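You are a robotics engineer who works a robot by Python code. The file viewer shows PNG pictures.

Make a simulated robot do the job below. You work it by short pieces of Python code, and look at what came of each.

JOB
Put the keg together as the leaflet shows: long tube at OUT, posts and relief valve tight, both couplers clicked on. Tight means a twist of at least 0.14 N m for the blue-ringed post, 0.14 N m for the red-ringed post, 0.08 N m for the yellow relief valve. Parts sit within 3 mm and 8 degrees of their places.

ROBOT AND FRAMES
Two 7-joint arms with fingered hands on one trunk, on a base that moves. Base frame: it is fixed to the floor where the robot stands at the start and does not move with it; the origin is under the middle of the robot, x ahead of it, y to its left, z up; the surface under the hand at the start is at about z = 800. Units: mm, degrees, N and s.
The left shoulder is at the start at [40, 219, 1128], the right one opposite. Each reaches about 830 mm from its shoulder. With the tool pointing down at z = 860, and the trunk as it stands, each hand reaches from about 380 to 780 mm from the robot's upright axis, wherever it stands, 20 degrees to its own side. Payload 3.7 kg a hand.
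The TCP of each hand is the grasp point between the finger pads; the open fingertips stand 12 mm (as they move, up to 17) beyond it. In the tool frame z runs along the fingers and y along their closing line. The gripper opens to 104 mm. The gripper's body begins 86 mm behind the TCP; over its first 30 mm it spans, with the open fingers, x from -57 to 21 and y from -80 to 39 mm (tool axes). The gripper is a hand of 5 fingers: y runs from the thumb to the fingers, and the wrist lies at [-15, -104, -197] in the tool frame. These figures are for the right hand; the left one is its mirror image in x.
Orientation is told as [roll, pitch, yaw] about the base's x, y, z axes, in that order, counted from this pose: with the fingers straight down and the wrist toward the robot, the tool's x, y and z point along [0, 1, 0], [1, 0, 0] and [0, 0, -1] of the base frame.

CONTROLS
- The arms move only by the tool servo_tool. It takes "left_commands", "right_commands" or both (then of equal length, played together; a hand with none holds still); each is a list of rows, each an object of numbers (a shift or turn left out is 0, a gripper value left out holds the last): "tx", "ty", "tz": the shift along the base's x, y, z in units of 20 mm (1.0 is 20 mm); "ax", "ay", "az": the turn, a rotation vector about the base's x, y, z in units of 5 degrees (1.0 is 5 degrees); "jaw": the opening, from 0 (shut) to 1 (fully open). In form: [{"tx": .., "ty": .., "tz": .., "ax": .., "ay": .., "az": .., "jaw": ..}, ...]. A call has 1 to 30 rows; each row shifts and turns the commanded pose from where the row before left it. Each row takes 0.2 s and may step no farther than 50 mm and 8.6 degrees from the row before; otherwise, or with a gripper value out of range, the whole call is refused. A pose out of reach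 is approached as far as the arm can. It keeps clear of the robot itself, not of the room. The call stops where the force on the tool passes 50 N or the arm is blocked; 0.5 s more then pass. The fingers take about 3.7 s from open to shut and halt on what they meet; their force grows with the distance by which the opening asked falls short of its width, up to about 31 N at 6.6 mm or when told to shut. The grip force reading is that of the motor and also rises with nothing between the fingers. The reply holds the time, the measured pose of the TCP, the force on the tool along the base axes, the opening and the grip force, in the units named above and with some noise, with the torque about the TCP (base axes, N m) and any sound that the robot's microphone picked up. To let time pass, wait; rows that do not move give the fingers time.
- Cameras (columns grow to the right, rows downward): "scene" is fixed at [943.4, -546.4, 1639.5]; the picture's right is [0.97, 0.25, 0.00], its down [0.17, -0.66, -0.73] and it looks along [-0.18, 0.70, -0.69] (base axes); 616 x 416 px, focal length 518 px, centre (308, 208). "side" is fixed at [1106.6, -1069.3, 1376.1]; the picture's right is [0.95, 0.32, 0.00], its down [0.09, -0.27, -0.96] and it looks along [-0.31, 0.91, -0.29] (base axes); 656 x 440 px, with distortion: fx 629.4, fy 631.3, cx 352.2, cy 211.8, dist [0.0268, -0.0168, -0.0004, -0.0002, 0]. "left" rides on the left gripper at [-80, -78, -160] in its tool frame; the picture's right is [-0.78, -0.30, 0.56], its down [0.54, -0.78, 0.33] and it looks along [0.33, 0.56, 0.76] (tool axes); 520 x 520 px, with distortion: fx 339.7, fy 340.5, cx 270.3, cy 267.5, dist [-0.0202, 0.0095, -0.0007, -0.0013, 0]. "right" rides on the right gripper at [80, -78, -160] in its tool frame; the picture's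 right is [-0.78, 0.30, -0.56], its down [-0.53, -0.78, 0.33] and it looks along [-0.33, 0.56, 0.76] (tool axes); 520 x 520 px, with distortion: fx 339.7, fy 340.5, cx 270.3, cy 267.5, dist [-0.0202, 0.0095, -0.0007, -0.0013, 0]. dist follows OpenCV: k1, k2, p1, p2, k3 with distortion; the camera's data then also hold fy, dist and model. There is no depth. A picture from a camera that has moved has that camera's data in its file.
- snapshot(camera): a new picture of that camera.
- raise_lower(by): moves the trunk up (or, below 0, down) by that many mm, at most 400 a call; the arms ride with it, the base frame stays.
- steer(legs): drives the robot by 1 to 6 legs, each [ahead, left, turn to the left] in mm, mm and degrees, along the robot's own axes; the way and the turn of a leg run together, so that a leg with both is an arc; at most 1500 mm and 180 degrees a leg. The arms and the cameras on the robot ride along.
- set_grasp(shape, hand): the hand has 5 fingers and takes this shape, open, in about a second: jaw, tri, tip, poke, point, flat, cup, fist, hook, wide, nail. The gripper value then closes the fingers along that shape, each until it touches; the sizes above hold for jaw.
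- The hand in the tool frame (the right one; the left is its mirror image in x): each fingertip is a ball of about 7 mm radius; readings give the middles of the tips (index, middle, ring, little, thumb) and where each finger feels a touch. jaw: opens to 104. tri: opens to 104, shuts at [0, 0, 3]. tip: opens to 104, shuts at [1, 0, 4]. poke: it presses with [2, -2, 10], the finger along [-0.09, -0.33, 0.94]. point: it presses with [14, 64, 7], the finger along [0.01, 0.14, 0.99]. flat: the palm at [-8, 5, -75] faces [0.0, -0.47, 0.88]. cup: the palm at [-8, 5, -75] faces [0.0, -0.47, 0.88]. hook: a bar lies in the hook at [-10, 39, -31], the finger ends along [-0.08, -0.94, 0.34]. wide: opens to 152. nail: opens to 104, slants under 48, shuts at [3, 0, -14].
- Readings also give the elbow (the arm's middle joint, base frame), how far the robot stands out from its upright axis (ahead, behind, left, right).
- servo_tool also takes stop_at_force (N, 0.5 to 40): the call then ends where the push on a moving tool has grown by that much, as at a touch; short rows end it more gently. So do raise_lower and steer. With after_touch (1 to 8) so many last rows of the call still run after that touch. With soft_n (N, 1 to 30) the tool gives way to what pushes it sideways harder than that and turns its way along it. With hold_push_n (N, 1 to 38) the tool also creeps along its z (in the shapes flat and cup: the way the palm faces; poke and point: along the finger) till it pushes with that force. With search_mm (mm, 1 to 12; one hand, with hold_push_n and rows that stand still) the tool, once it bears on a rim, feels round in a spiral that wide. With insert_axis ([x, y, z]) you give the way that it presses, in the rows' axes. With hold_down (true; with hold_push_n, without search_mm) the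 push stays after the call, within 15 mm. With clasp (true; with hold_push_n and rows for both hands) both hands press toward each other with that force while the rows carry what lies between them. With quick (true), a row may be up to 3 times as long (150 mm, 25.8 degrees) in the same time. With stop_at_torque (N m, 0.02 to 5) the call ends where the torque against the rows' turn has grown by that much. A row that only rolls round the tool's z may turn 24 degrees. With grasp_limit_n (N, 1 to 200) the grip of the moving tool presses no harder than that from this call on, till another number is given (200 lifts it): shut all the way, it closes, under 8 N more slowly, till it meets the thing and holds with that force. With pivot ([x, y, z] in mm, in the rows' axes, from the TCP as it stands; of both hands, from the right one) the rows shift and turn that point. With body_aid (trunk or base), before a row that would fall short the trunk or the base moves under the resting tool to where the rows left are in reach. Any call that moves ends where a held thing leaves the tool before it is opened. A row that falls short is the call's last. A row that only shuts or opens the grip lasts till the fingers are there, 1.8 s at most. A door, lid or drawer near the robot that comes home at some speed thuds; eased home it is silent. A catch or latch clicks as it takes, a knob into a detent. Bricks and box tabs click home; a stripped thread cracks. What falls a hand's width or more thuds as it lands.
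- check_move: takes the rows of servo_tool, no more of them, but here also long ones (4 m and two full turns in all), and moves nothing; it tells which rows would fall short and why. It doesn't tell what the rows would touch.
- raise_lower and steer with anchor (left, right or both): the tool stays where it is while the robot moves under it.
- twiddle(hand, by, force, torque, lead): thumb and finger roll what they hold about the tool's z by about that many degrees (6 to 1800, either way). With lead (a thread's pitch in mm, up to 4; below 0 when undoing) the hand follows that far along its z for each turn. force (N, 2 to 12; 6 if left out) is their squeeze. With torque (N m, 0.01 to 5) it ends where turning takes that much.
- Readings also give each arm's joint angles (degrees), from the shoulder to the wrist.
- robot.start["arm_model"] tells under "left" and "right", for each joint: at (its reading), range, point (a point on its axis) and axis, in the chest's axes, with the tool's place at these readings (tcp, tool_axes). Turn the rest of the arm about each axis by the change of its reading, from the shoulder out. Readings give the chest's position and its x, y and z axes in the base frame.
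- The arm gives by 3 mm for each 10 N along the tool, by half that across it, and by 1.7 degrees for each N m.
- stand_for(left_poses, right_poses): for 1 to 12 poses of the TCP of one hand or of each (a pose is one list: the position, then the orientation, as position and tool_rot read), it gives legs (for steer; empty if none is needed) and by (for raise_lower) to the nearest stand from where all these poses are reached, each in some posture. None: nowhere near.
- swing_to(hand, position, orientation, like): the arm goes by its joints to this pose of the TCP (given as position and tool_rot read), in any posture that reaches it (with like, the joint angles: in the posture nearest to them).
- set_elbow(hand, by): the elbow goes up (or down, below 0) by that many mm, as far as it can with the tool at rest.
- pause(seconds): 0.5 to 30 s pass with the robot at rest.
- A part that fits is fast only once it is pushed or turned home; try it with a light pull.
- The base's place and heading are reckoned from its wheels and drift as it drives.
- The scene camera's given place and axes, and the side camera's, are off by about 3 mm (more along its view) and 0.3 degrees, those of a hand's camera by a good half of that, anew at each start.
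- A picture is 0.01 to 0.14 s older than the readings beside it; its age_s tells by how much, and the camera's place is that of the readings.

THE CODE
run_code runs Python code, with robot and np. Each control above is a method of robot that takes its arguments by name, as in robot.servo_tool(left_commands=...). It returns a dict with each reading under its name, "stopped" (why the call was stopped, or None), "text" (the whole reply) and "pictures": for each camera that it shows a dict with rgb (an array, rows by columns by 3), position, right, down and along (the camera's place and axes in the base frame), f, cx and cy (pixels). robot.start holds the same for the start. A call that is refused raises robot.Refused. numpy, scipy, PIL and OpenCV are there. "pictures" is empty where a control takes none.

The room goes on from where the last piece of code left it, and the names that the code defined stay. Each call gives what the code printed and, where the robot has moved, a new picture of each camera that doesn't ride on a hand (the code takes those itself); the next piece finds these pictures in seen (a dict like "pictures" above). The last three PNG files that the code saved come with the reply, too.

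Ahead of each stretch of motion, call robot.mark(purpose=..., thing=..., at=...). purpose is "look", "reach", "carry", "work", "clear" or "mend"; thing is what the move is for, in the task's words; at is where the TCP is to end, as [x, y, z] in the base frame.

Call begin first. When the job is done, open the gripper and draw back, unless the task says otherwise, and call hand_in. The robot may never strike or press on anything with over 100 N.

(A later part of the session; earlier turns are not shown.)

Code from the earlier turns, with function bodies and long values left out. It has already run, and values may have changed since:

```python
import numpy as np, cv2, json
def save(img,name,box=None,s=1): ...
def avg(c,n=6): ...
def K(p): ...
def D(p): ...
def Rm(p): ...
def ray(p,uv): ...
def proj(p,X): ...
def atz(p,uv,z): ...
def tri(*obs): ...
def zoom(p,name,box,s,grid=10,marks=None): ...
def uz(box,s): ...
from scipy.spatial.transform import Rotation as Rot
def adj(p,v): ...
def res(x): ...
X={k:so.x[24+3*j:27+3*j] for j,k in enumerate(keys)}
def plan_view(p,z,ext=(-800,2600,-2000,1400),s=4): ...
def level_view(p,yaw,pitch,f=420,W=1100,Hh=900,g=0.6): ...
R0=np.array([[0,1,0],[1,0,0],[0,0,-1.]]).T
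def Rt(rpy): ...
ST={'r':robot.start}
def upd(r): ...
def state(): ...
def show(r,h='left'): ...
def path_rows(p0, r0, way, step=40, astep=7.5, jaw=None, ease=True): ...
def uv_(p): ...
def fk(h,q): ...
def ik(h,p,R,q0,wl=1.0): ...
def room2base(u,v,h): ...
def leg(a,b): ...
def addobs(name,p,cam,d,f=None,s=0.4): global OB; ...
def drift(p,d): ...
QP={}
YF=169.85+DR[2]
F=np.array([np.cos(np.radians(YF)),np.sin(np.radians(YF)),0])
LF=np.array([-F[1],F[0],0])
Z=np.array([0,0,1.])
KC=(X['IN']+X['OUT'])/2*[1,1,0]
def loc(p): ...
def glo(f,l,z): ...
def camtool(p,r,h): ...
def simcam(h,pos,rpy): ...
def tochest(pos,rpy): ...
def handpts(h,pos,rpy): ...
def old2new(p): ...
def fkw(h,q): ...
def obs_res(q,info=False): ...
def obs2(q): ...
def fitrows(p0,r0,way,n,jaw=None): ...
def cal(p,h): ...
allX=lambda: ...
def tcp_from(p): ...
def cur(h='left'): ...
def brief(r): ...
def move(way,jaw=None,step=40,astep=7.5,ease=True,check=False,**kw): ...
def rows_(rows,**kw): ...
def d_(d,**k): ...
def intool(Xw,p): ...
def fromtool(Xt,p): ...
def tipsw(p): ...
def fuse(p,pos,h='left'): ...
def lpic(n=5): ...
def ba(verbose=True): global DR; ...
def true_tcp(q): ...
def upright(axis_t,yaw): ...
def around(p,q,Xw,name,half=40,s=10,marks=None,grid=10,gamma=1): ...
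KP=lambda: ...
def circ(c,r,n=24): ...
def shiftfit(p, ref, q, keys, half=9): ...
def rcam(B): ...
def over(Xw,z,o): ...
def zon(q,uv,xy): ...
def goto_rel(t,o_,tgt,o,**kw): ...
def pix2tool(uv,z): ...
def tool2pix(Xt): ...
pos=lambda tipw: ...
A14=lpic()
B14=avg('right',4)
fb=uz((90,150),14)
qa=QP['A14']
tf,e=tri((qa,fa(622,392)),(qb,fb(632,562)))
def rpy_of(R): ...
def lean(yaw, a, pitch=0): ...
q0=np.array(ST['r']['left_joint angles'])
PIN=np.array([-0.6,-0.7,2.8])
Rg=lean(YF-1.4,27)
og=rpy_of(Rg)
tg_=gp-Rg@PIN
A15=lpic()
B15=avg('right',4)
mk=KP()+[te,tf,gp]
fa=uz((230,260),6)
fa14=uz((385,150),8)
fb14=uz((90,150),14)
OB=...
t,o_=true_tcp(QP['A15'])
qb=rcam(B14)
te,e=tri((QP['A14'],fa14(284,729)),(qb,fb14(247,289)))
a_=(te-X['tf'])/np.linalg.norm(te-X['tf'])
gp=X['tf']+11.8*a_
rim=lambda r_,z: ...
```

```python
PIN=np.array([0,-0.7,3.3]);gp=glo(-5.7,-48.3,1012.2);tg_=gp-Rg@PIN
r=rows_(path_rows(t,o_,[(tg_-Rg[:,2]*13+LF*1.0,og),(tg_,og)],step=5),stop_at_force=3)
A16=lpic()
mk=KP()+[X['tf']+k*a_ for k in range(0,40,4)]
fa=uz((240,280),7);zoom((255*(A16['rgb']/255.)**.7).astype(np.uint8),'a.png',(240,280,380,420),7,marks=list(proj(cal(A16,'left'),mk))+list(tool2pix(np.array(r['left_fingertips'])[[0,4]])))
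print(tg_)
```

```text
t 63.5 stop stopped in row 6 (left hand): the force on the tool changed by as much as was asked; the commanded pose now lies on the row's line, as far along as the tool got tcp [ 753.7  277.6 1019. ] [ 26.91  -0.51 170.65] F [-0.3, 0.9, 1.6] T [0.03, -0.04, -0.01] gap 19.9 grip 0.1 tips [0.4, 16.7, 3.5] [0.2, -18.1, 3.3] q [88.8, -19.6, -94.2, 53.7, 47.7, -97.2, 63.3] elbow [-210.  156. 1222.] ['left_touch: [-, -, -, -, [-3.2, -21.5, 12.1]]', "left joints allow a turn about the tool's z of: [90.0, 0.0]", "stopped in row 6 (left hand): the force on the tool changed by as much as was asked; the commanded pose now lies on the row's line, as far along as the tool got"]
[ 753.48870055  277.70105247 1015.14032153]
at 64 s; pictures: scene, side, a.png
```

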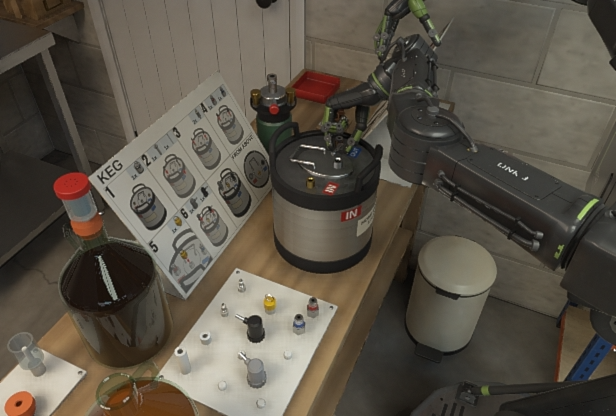

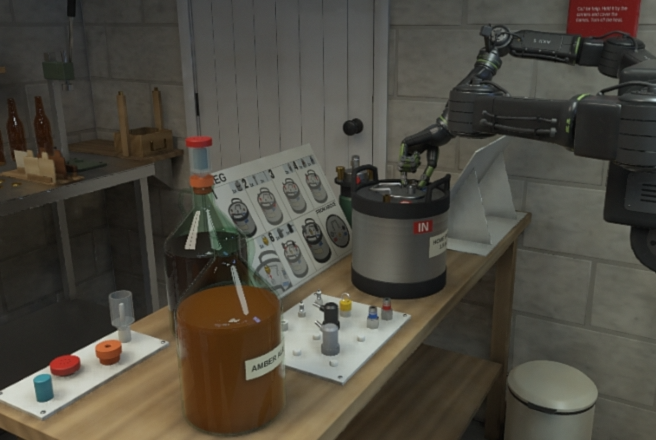

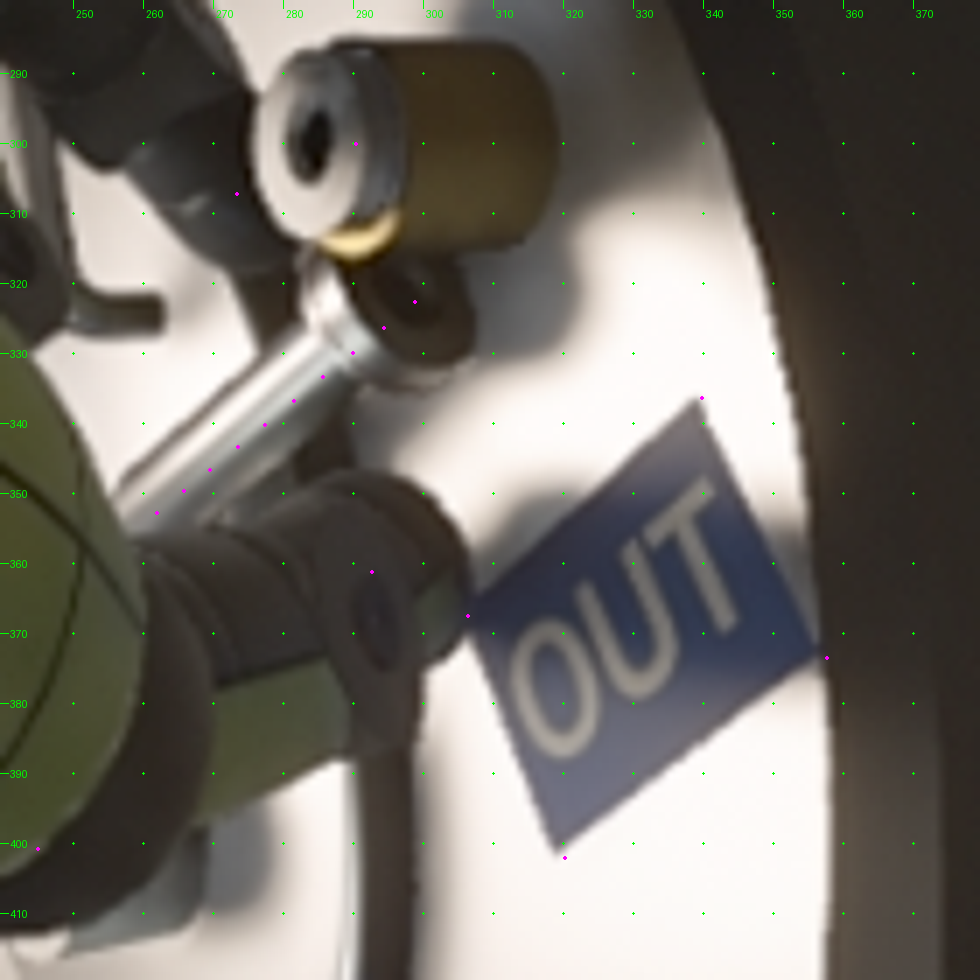

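```python
r=rows_([d_([0,0,-0.6],jaw=0.0)]+[dict(jaw=0.0)]*6,grasp_limit_n=4)
A17=lpic()
mk=KP()+[X['tf']+k*a_ for k in range(0,40,4)]
fa=uz((240,280),7);zoom((255*(A17['rgb']/255.)**.7).astype(np.uint8),'a.png',(240,280,380,420),7,marks=list(proj(cal(A17,'left'),mk))+list(tool2pix(np.array(r['left_fingertips'])[[0,4]])))
```

```text
t 65.9 stop None tcp [ 753.   279.7 1018.6] [ 26.76  -0.27 170.64] F [-0.4, -0.5, 3.3] T [0.01, 0.03, -0.04] gap 0.3 grip 4.0 tips [-0.3, 8.9, 5.1] [-0.2, -9.0, 2.8] q [88.8, -19.8, -94.1, 53.0, 47.8, -97.1, 63.0] elbow [-213.  155. 1223.] ['left_mean force: [-0.69, -0.23, 3.13]', 'left_touch: [[-1.8, 7.8, 8.0], -, -, -, [-0.6, -4.0, 3.8]]', "left joints allow a turn about the tool's z of: [90.0, 0.0]"]
at 66 s; pictures: scene, side, a.png
```

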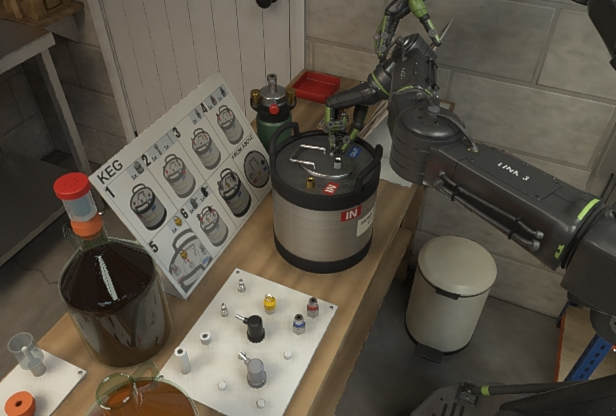

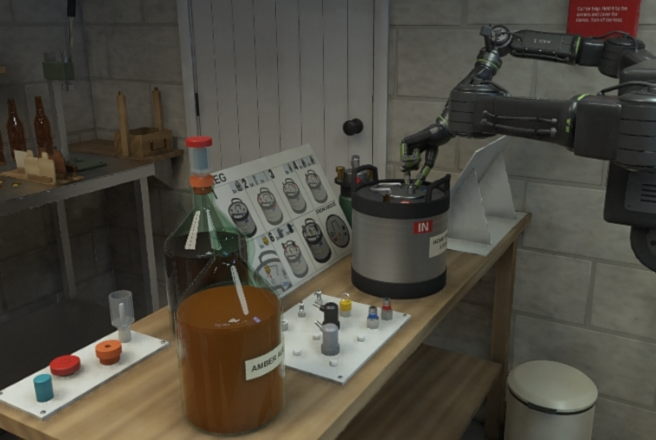

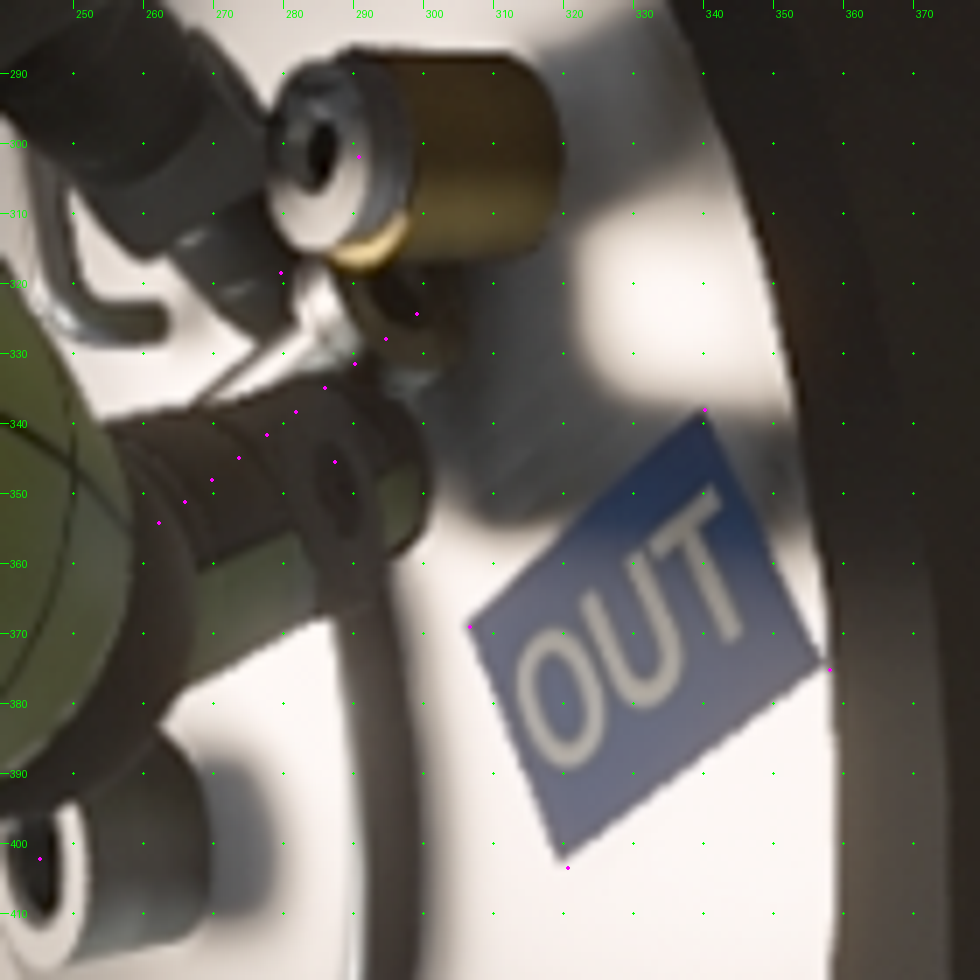

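```python
r=rows_([d_(LF*l+Z*z) for l,z in [(0.3,3),(1,6),(3,8),(5,8),(4,5)]])
A18=lpic();B18=avg('right',4);S18=avg('side',4);C18=avg('scene',4)
fa=uz((240,290),11);zoom((255*(A18['rgb']/255.)**.7).astype(np.uint8),'a.png',(240,290,320,370),11,marks=list(tool2pix(np.array(r['left_fingertips'])[[0,4]])))
pw=fromtool(PIN,A18)
fb=around(B18,qb,pw,'b.png',35,11,[pw],gamma=.7)
fc=around(C18,QP['scene0'],pw,'c.png',25,16,[pw],gamma=.6)
```

```text
t 67.4 stop None tcp [ 752.4  264.3 1047.7] [ 26.7   -0.18 170.73] F [0.4, 0.1, -0.1] T [0.02, -0.01, -0.05] gap 2.4 grip 3.0 tips [-0.7, 9.2, 4.5] [-0.2, -10.6, 3.5] q [91.6, -16.4, -91.5, 58.3, 48.9, -100.3, 62.4] elbow [-203.  175. 1237.] ['left_touch: [[-0.4, 3.7, 4.4], -, -, -, [0.7, -4.0, 3.9]]', "left joints allow a turn about the tool's z of: [90.0, -10.0]"]
at 67 s; pictures: scene, side, a.png, b.png, c.png
```

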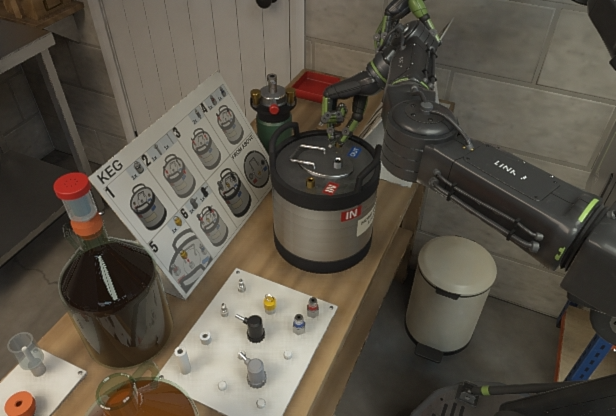

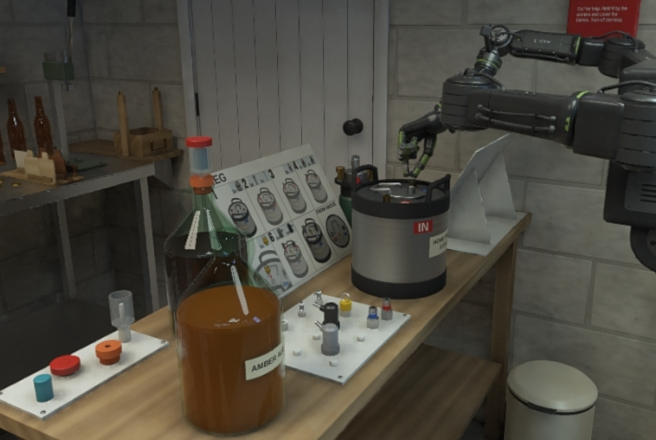

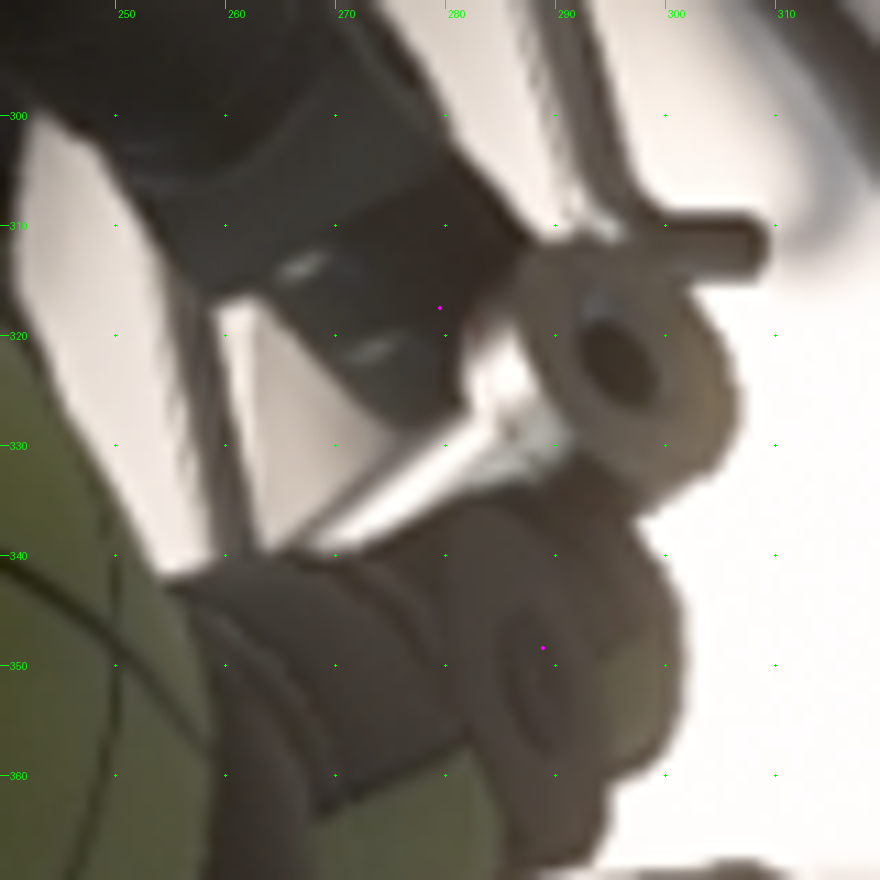

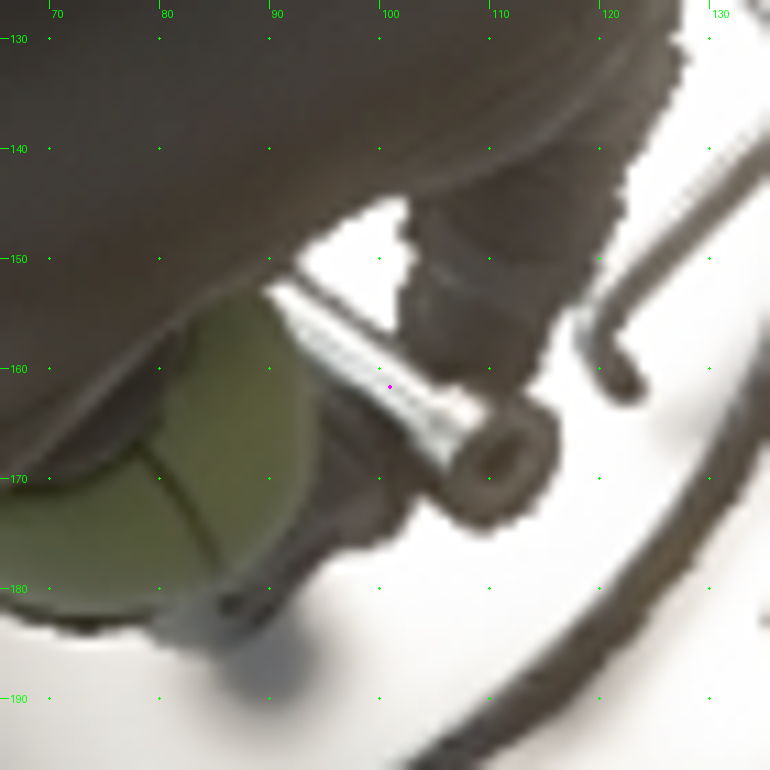

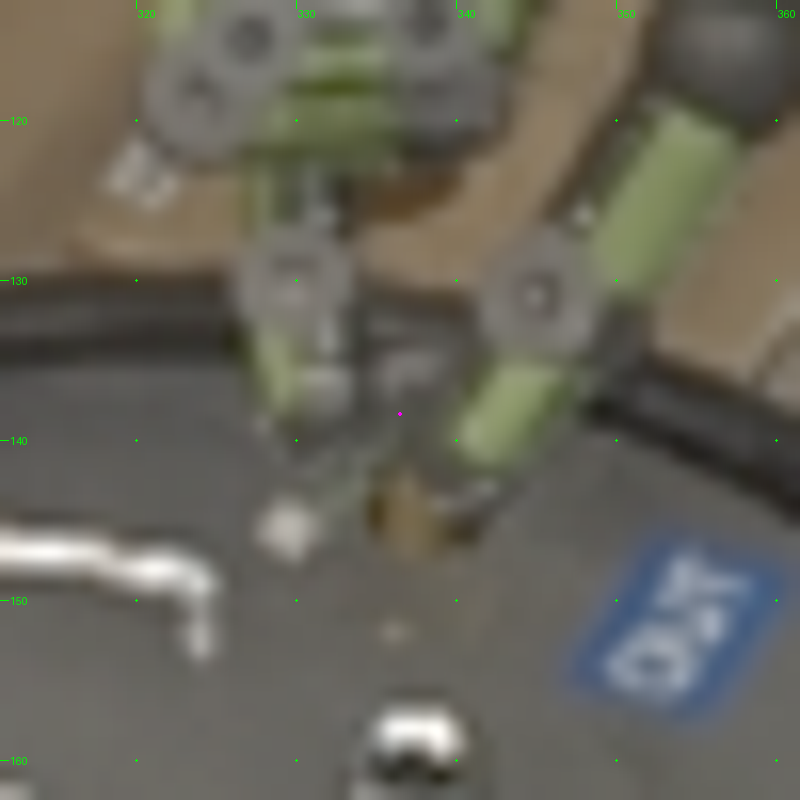

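```python
qa=cal(A18,'left');qb=rcam(B18) if False else qb
fl,e=tri((qa,fa(628,362)),(qb,fb(501,463)));print(intool(fl,A18),e)
o,d=ray(QP['scene0'],fc(288,528));b_=np.dot(o-fl,d);k=-b_-np.sqrt(b_**2-np.sum((o-fl)**2)+39.5**2);tp=o+k*d
print(intool(tp,A18),loc(tp)-loc(fl),proj(qb,tp),proj(qb,(tp*2+fl)/3),fb(283,297))
TOPT=intool(fl,A18);TIPT=intool(tp,A18);ax=(TIPT-TOPT)/39.5;print(ax,np.degrees(np.arctan2(ax[0],ax[2])))
for y in [0,-10,10]:
    o=upright(ax,YF+y);R=Rt(o);p=X['IN']+[0,0,-8]-R@TIPT
    kn=np.array([[10,20,-23],[26,20,-30],[26,-5,-35],[39,20,-42],[39,-5,-45],[50,10,-70],[50,-30,-100],[15,-104,-197]])@R.T+p;l=loc(kn)
    q,e=ik('left',*tochest(p,o),np.array(ST['r']['left_joint angles']))
    print(y,o.round(1),loc(p).round(),np.c_[np.hypot(l[:,0],l[:,1]),l[:,2]].round().tolist(),q.round(),loc(fkw('left',q)[2][3]).round())
o=upright(ax,YF-5);R=Rt(o)
way=[(glo(-3,20,1068),rpy_of(lean(YF-3,-15))),(X['IN']+[0,0,12]-R@TIPT,o)]
print(robot.check_move(left_commands=path_rows(*cur(),way,step=20,astep=6))['text'])
```

```text
[-11.84789481  -0.99057533   0.07479423] [[0.3, -0.4], [-0.3, -0.1]]
[24.31938831  1.90947869 15.68784384] [ 3.82312862 39.24640715  2.31370121] [ 83.53217133 148.23249249] [ 92.48457707 154.88504586] (np.float64(91.22727272727272), np.float64(153.5))
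[0.91562742 0.07341909 0.39526708] 66.65063193731842
0 [-66.7   4.2 169.3] [   2.   75. 1039.] [[102.0, 1037.0], [115.0, 1025.0], [118.0, 1029.0], [130.0, 1018.0], [132.0, 1021.0], [160.0, 1020.0], [190.0, 1035.0], [281.0, 1111.0]] [ 43.  36. -45.  99.  69. -38.  64.] [-302.  460. 1042.]
-10 [-66.7   4.2 159.3] [   3.   75. 1039.] [[99.0, 1037.0], [112.0, 1025.0], [118.0, 1029.0], [128.0, 1018.0], [132.0, 1021.0], [158.0, 1020.0], [191.0, 1035.0], [284.0, 1111.0]] [ 45.  32. -42.  90.  88. -45.  41.] [-289.  445. 1043.]
10 [-66.7   4.2 179.3] [1.000e+00 7.500e+01 1.039e+03] [[104.0, 1037.0], [116.0, 1025.0], [117.0, 1029.0], [132.0, 1018.0], [131.0, 1021.0], [160.0, 1020.0], [187.0, 1035.0], [276.0, 1111.0]] [ 36.  33. -40. 107.  45. -42.  84.] [-318.  449. 1017.]
every row is in reach
left fingertips at the last pose, as now bent (base frame): [[722.0, 161.0, 1057.0], [717.0, 103.0, 1072.0], [717.0, 90.0, 1060.0], [716.0, 80.0, 1051.0], [739.0, 155.0, 1058.0]]
at 67 s; pictures: scene, side
```

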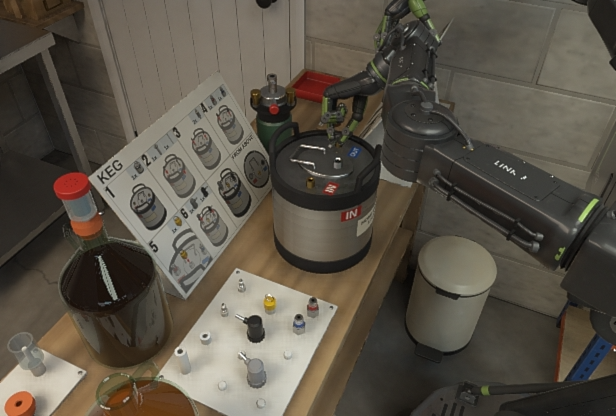

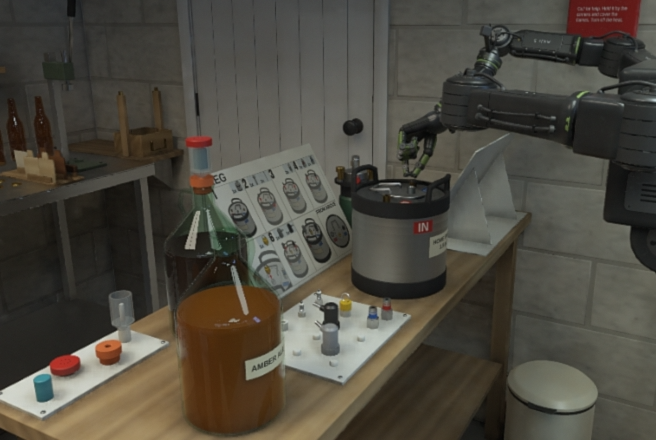

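```python
robot.mark(purpose='mend',thing='short tube, stood up and set into the IN port',at=(X['IN']+[0,0,-8]-R@TIPT).round(1).tolist())
r=move(way,step=20,astep=6)
A19=lpic();B19=avg('right',4);S19=avg('side',4);C19=avg('scene',4);qb=rcam(B19)
axw=[fromtool(TOPT+(TIPT-TOPT)*k,A19) for k in np.linspace(0,1,6)]
fa=uz((130,280),4);zoom((255*(A19['rgb']/255.)**.7).astype(np.uint8),'a.png',(130,280,430,520),4,marks=proj(cal(A19,'left'),KP()+axw))
fb=around(B19,qb,X['IN']+[0,0,20],'b.png',35,13,axw+circ(X['IN'],4.8),gamma=.6)
fc=around(S19,QP['side0'],X['IN']+[0,0,20],'c.png',35,11,axw+[X['IN']],gamma=.6)
```

```text
aim [ 728.8  154.8 1058.8] 17 t 71.2 stop None tcp [ 727.6  154.6 1058. ] [-66.58   4.17 164.46] F [0.3, 0.4, 0.3] T [0.03, -0.03, -0.02] gap 2.3 grip 3.0 tips [-0.7, 9.2, 4.5] [-0.2, -10.6, 3.5] q [54.5, 40.5, -57.3, 96.5, 84.7, -32.7, 57.4] elbow [-282.  479. 1091.] ['left_touch: [[-0.3, 3.9, 3.5], -, -, -, [0.4, -3.1, 4.2]]', "left joints allow a turn about the tool's z of: [110.0, -140.0]"]
right shift [-0.7  0. ] 4
at 71 s; pictures: scene, side, a.png, b.png, c.png
```

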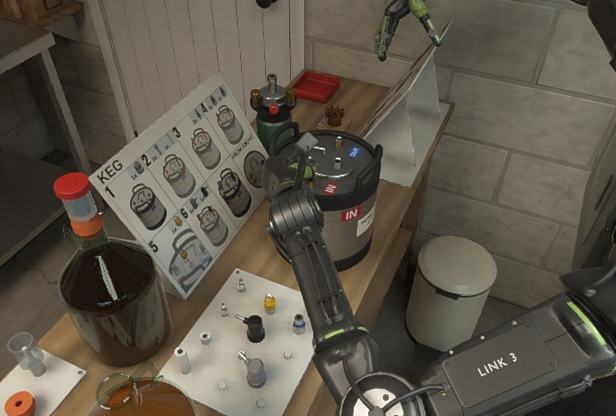

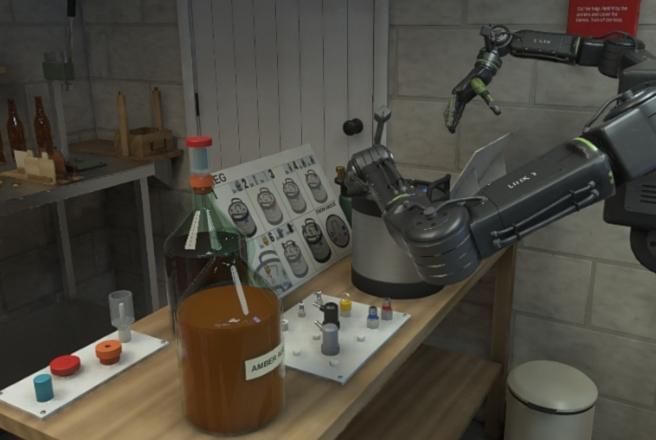

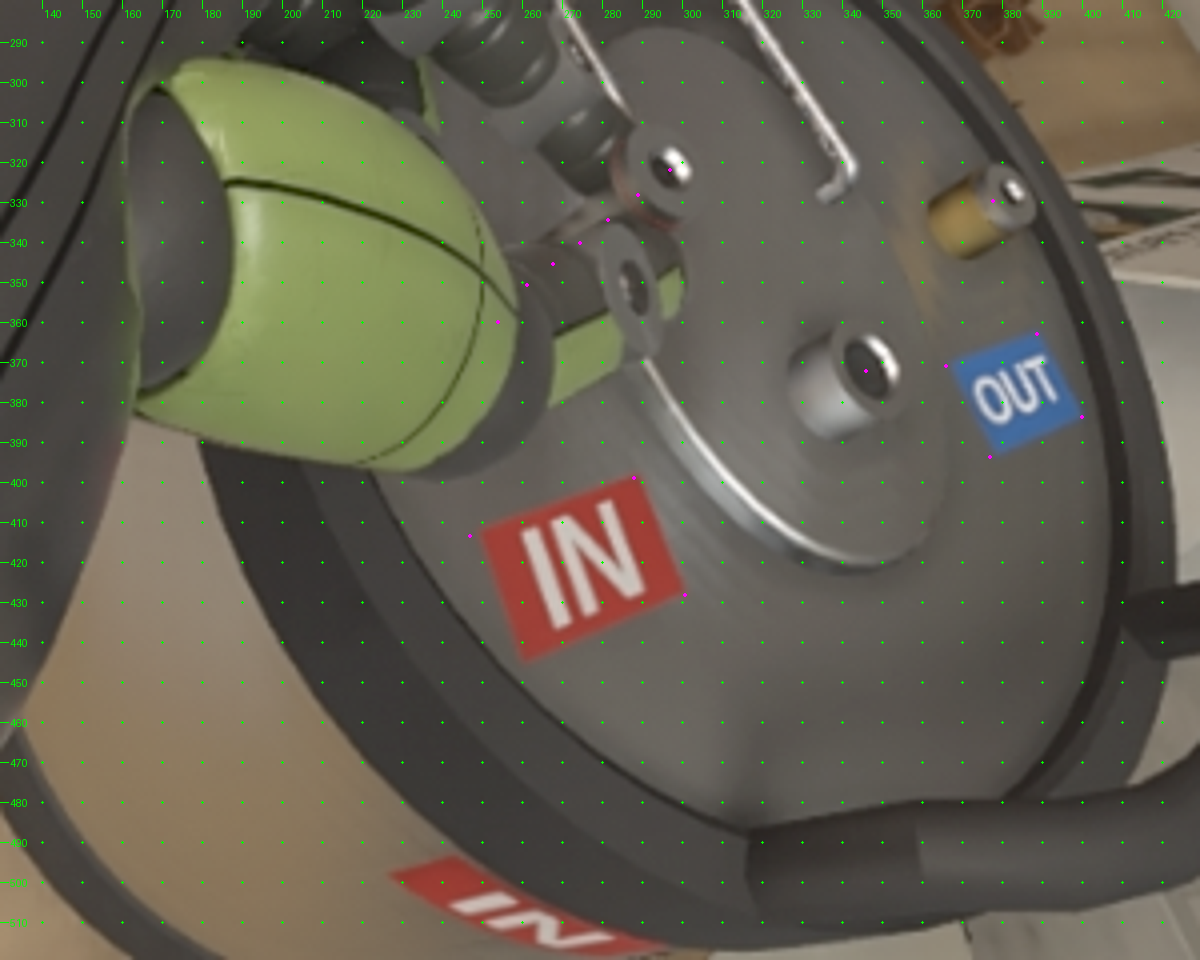

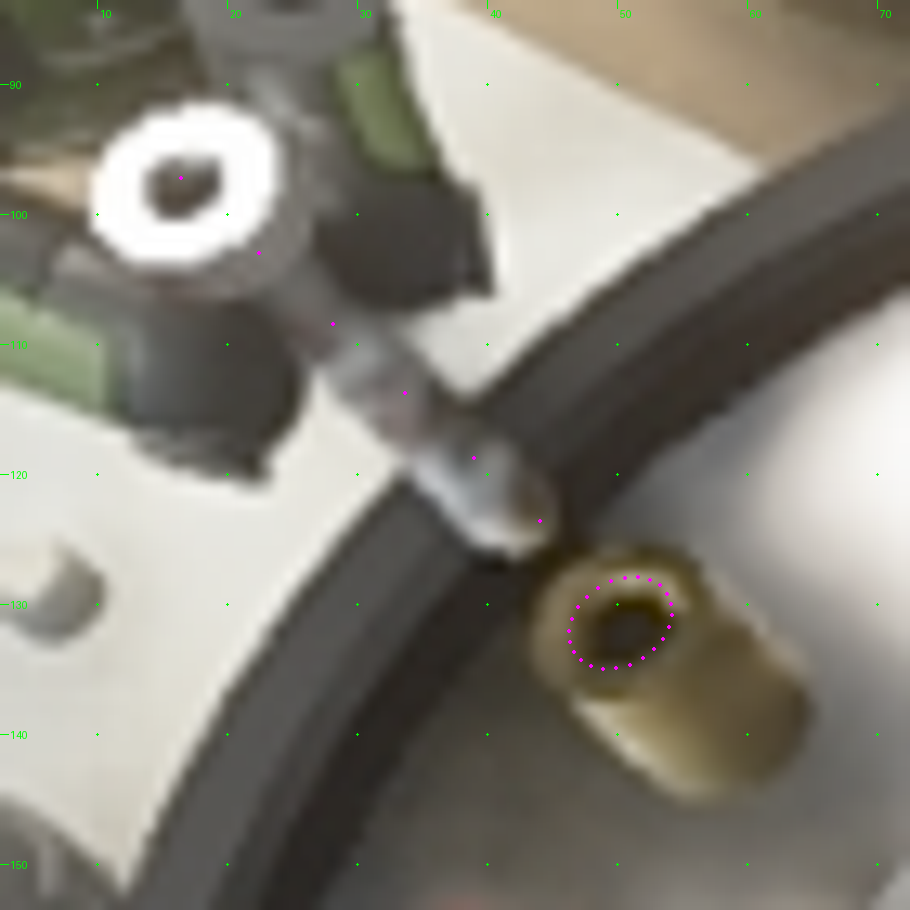

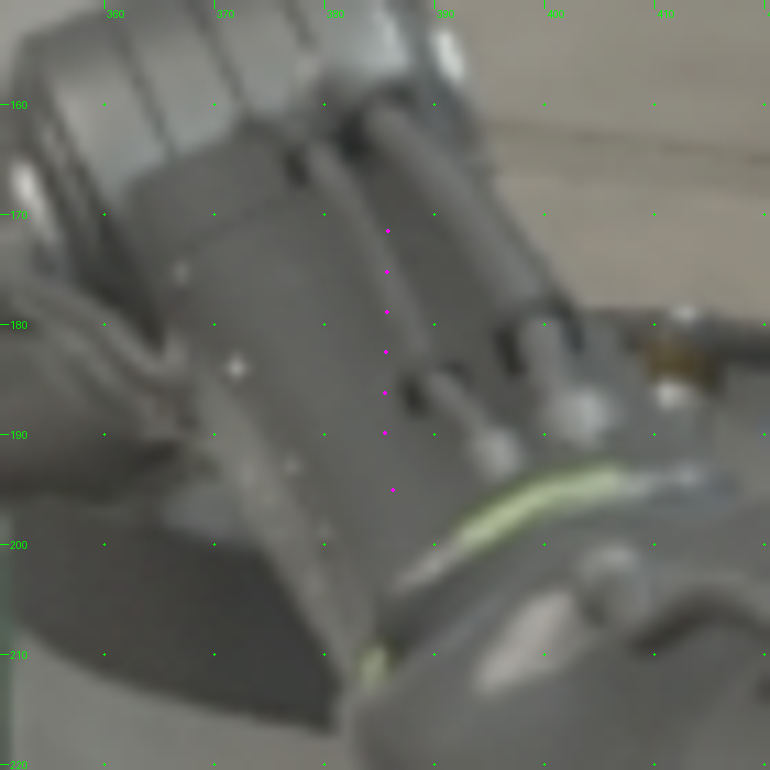

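```python
X['fl19']=axw[0];X['inl3']=X['inl2']+X['inl4']-X['inl1']
addobs('A19',A19,'left',dict(inl1=(638,473),inl2=(688,593),inl4=(478,531),inl3=(523,663),PRV=(871,367),outl=(950,364),outl2=(995,456),outl3=(1040,331),outl4=(1086,417),OUTf=(1009,194),fl19=(671,168)),fa,s=.35)
addobs('B19',B19,'right',dict(IN=(619,624),fl19=(183,185)),fb,s=.25)
OB+=[('B19',k,proj(qb,X[k]),.3) for k in ['outl','outl2','outl3','inl1','inl2']]
OB+=[('A14','inl3',np.array(uz((250,290),7)(791,877)),.3),('B2','inl3',np.array(uz((0,60),7)(196,747)),.3)]
ba(['IN','fl19','PRV','OUTf','inl1','inl4'])
t,o_=true_tcp(QP['A19']);R_=Rt(o_);fl=X['fl19'];print('flange tool',(fl-t)@R_,'flange-IN',loc(fl)-loc(X['IN']),'pinch-IN',loc(t+R_@[0,.2,4])-loc(X['IN']))
for Ln in [38,39,40,41]:
    o,d=ray(QP['B19'],fb(514,522));b_=np.dot(o-fl,d);k=-b_+np.sqrt(b_**2-np.sum((o-fl)**2)+Ln**2);tp=o+k*d;print(Ln,loc(tp)-loc(X['IN']))
def cyl(q,p0,p1,rad,n=10):
    p0=np.array(p0);p1=np.array(p1);s=np.cross(p1-p0,p0-q['position']);s/=np.linalg.norm(s)
    return [p0+(p1-p0)*k+sg*rad*s for k in np.linspace(0,1,n) for sg in(-1,1)]
tp=fl-40*Z
for p,n,nm,h in [(A19,'A19','a.png',32),(B19,'B19','b.png',32),(C19,'scene0','c.png',20)]:
    around(p,QP[n],fl-20*Z,nm,h,int(420/h),cyl(QP[n],fl,tp,4)+circ(fl,7)+circ(tp,4,12),gamma=.55)
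```

```text
cost 64.0 207 drift [-27.51 -12.86   2.32] {'scene': [-0.22, -0.25, 3.41, -0.16, -0.12, 0.25], 'side': [-0.6, 0.44, 3.23, 0.15, 0.01, -0.06], 'left': [-1.7, -0.57, 0.82, 0.17, 0.02, 0.12], 'right': [-0.16, 0.56, -0.28, -0.02, -0.12, -0.06]}
IN [ 730.2  159.4 1018.9] {'scene0': [0.2, 0.6], 'side0': [-0.0, 0.5], 'left0': [-0.1, 0.2], 'B2': [-0.0, 0.2], 'A6': [0.0, 0.4], 'A14': [-0.1, -0.2], 'B19': [0.0, -0.0]}
OUTf [ 749.   298.3 1022.3] {'A15': [-0.0, -0.1], 'A14': [0.0, 0.3], 'B2': [0.1, -0.1], 'A19': [0.4, -0.1]}
PRV [ 765.2  225.3 1023.5] {'scene0': [0.1, 0.6], 'side0': [-0.3, 0.4], 'left0': [-0.2, -0.5], 'B2': [-0.0, 0.2], 'A6': [-0.0, 0.1], 'B6': [-0.2, 0.2], 'A9': [-0.1, -0.2], 'A14': [-0.1, -0.1], 'A19': [-0.0, 0.2]}
fl19 [ 728.4  158.8 1068.8] {'A19': [-0.0, -0.0], 'B19': [-0.0, 0.0]}
inl1 [ 761.1  180.3 1005.1] {'scene0': [0.1, 0.2], 'left0': [-0.0, -0.1], 'B2': [0.2, -0.2], 'A6': [-0.1, 0.1], 'A14': [-0.0, -0.0], 'A15': [0.0, -0.1], 'A19': [0.2, 0.3], 'B19': [0.0, -0.0]}
inl4 [ 756.5  146.8 1005. ] {'scene0': [-0.1, -0.4], 'left0': [-0.4, 0.3], 'B2': [-0.0, -0.1], 'A6': [-0.2, -0.2], 'A14': [0.1, 0.1], 'A15': [-0.0, 0.1], 'A19': [-0.2, 0.1]}
flange tool [-11.80024861  -0.59302063  -0.10935632] flange-IN [ 1.64228373  0.85188674 49.93483358] pinch-IN [ 1.64967738  1.77698156 37.44861305]
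38 [ 0.43002439  1.57751232 11.96110721]
39 [ 0.66887021  2.78504998 10.99493957]
40 [ 0.89950329  3.95106637 10.06199367]
41 [1.12323645 5.08219863 9.15695905]
at 71 s; pictures: a.png, b.png, c.png
```

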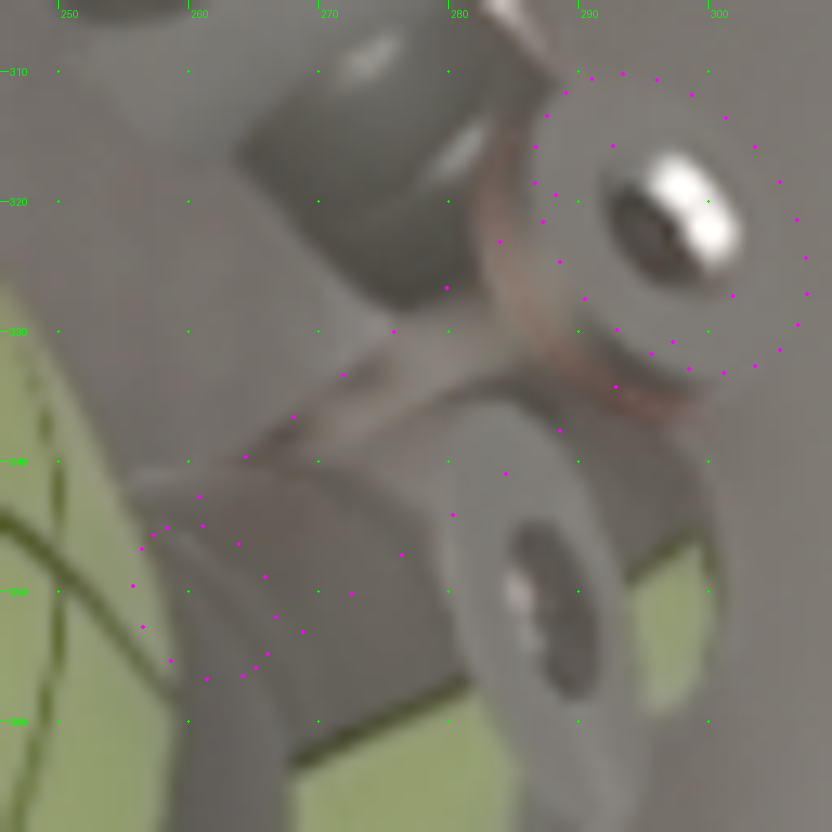

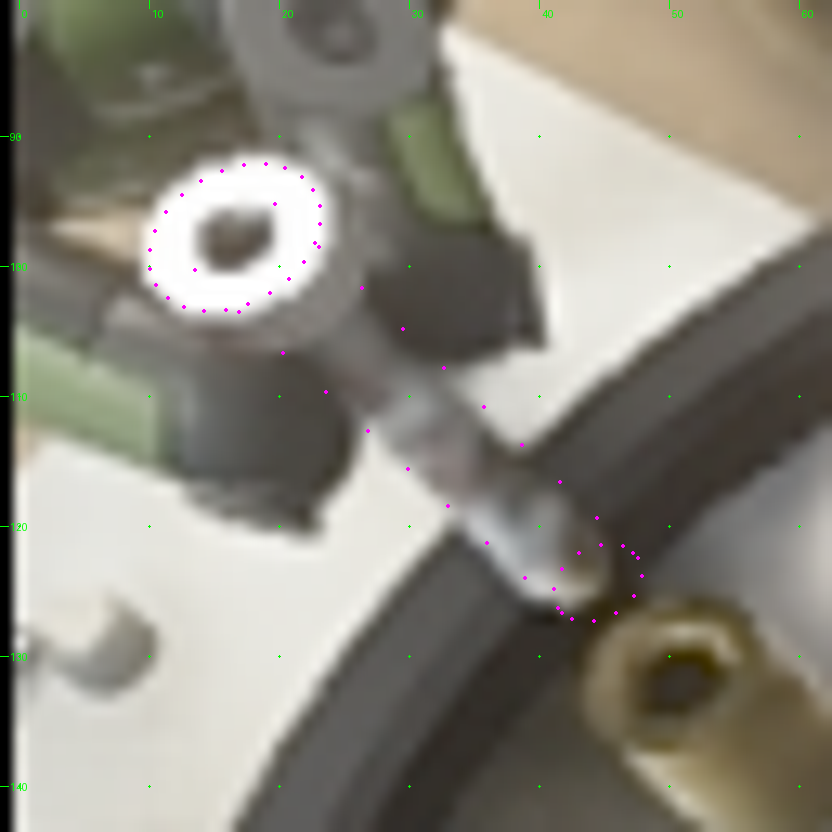

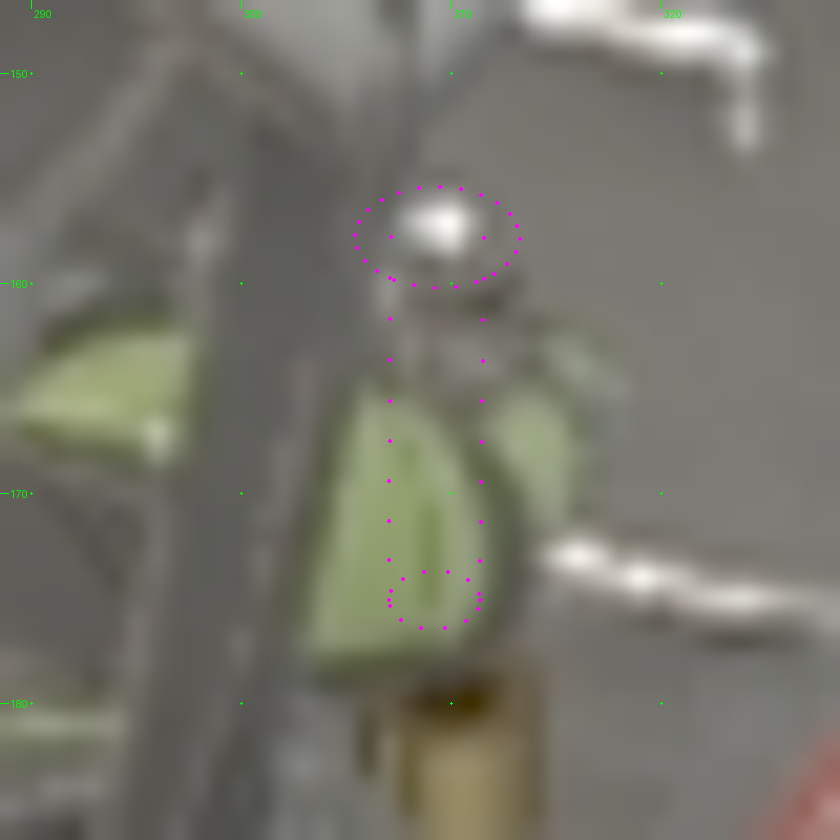

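```python
d=-0.6*F-2.5*LF
r=rows_([d_(d*.6-3*Z),d_(d*.4-4*Z),d_(-3*Z)]+[d_(-2*Z)]*3+[d_(-2.5*Z)]*2,stop_at_force=2)
A20=lpic();B20=avg('right',4);qb=rcam(B20)
fl=X['fl19']+d-21*Z;tp=X['IN']-10*Z
around(B20,qb,X['IN']+8*Z,'b.png',32,13,cyl(qb,fl,tp,4)+circ(fl,7),gamma=.55)
zoom((255*(A20['rgb']/255.)**.6).astype(np.uint8),'a.png',(240,290,320,370),11,marks=[proj(QP['A19'],X['fl19'])])
```

```text
t 73.2 stop None tcp [ 729.4  157.8 1038.2] [-66.78   4.12 164.47] F [0.0, -0.4, -0.4] T [0.02, 0.01, -0.01] gap 2.3 grip 2.8 tips [-0.7, 9.2, 4.5] [-0.2, -10.6, 3.5] q [53.1, 40.2, -59.1, 95.4, 85.1, -30.1, 55.3] elbow [-283.  477. 1083.] ['left_touch: [[-0.6, 3.6, 3.9], -, -, -, [0.8, -4.3, 4.4]]', "left joints allow a turn about the tool's z of: [10.0, -140.0]"]
right shift [-0.8  0. ] 5
at 73 s; pictures: scene, side, b.png, a.png
```

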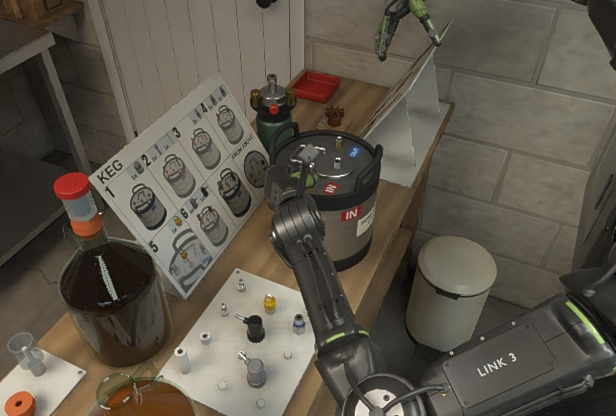

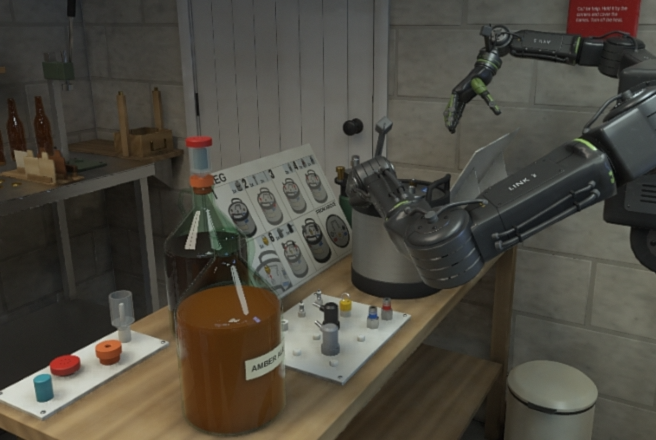

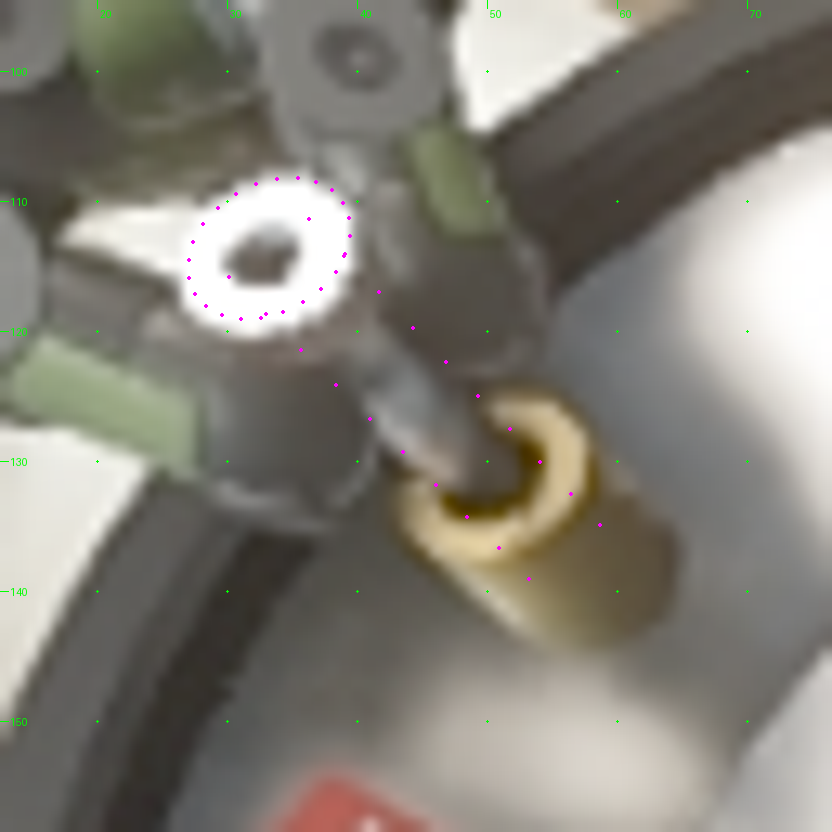

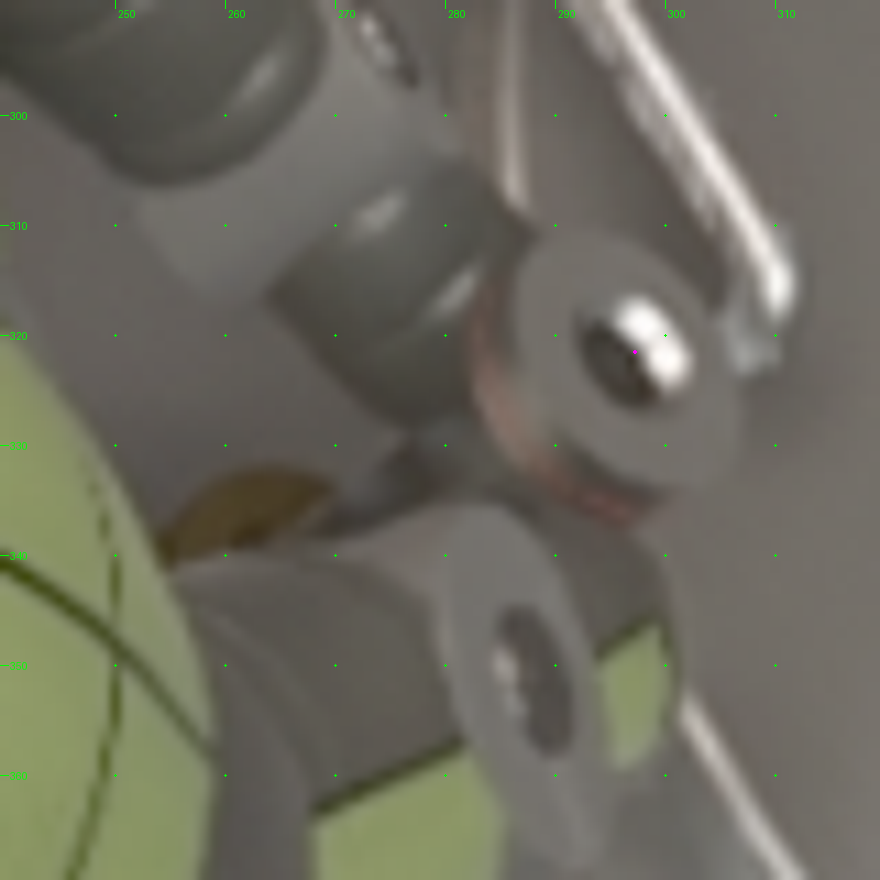

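```python
r=rows_([d_(-2*Z)]*2,stop_at_force=2)
robot.mark(purpose='clear',thing='short tube',at=glo(10,130,1065).round().tolist())
r=rows_([dict(jaw=0.24)])
A21=lpic();B21=avg('right',4);qb=rcam(B21)
fb=around(B21,qb,X['IN']+8*Z,'b.png',32,13,circ(X['IN']+3.3*Z,7),gamma=.55)
zoom((255*(A21['rgb']/255.)**.6).astype(np.uint8),'a.png',(240,290,320,370),11,marks=proj(cal(A21,'left'),circ(X['IN']+3.3*Z,7)))
# poppet shape from the side and close views
around(S18,QP['side0'],X['pop1']-14*Z,'c.png',16,26,[X['pop1']-k*Z for k in range(0,35,5)],gamma=.8)
```

```text
t 74.1 stop None tcp [ 730.4  157.  1033.4] [-66.61   4.29 164.45] F [0.4, -0.7, -0.1] T [0.02, -0.02, -0.02] gap 2.3 grip 2.6 tips [-0.7, 9.2, 4.5] [-0.2, -10.6, 3.5] q [52.7, 40.1, -59.2, 95.2, 85.1, -29.7, 54.9] elbow [-285.  476. 1083.] ['left_touch: [[0.5, 3.8, 4.0], -, -, -, [0.5, -3.6, 3.7]]', "left joints allow a turn about the tool's z of: [10.0, -140.0]"]
t 75.6 stop None tcp [ 728.9  157.2 1033.2] [-66.72   4.13 164.44] F [-0.8, 0.1, -0.8] T [0.02, 0.01, -0.02] gap 23.4 grip 0.1 tips [0.7, 20.5, 4.1] [-0.3, -19.8, 3.2] q [52.7, 40.0, -59.1, 95.0, 85.3, -29.8, 54.6] elbow [-282.  475. 1079.] ['left_mean force: [-0.11, -0.15, -0.1]', "left joints allow a turn about the tool's z of: [10.0, -140.0]"]
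right shift [-0.7 -0.1] 5
at 76 s; pictures: scene, side, b.png, a.png, c.png
```

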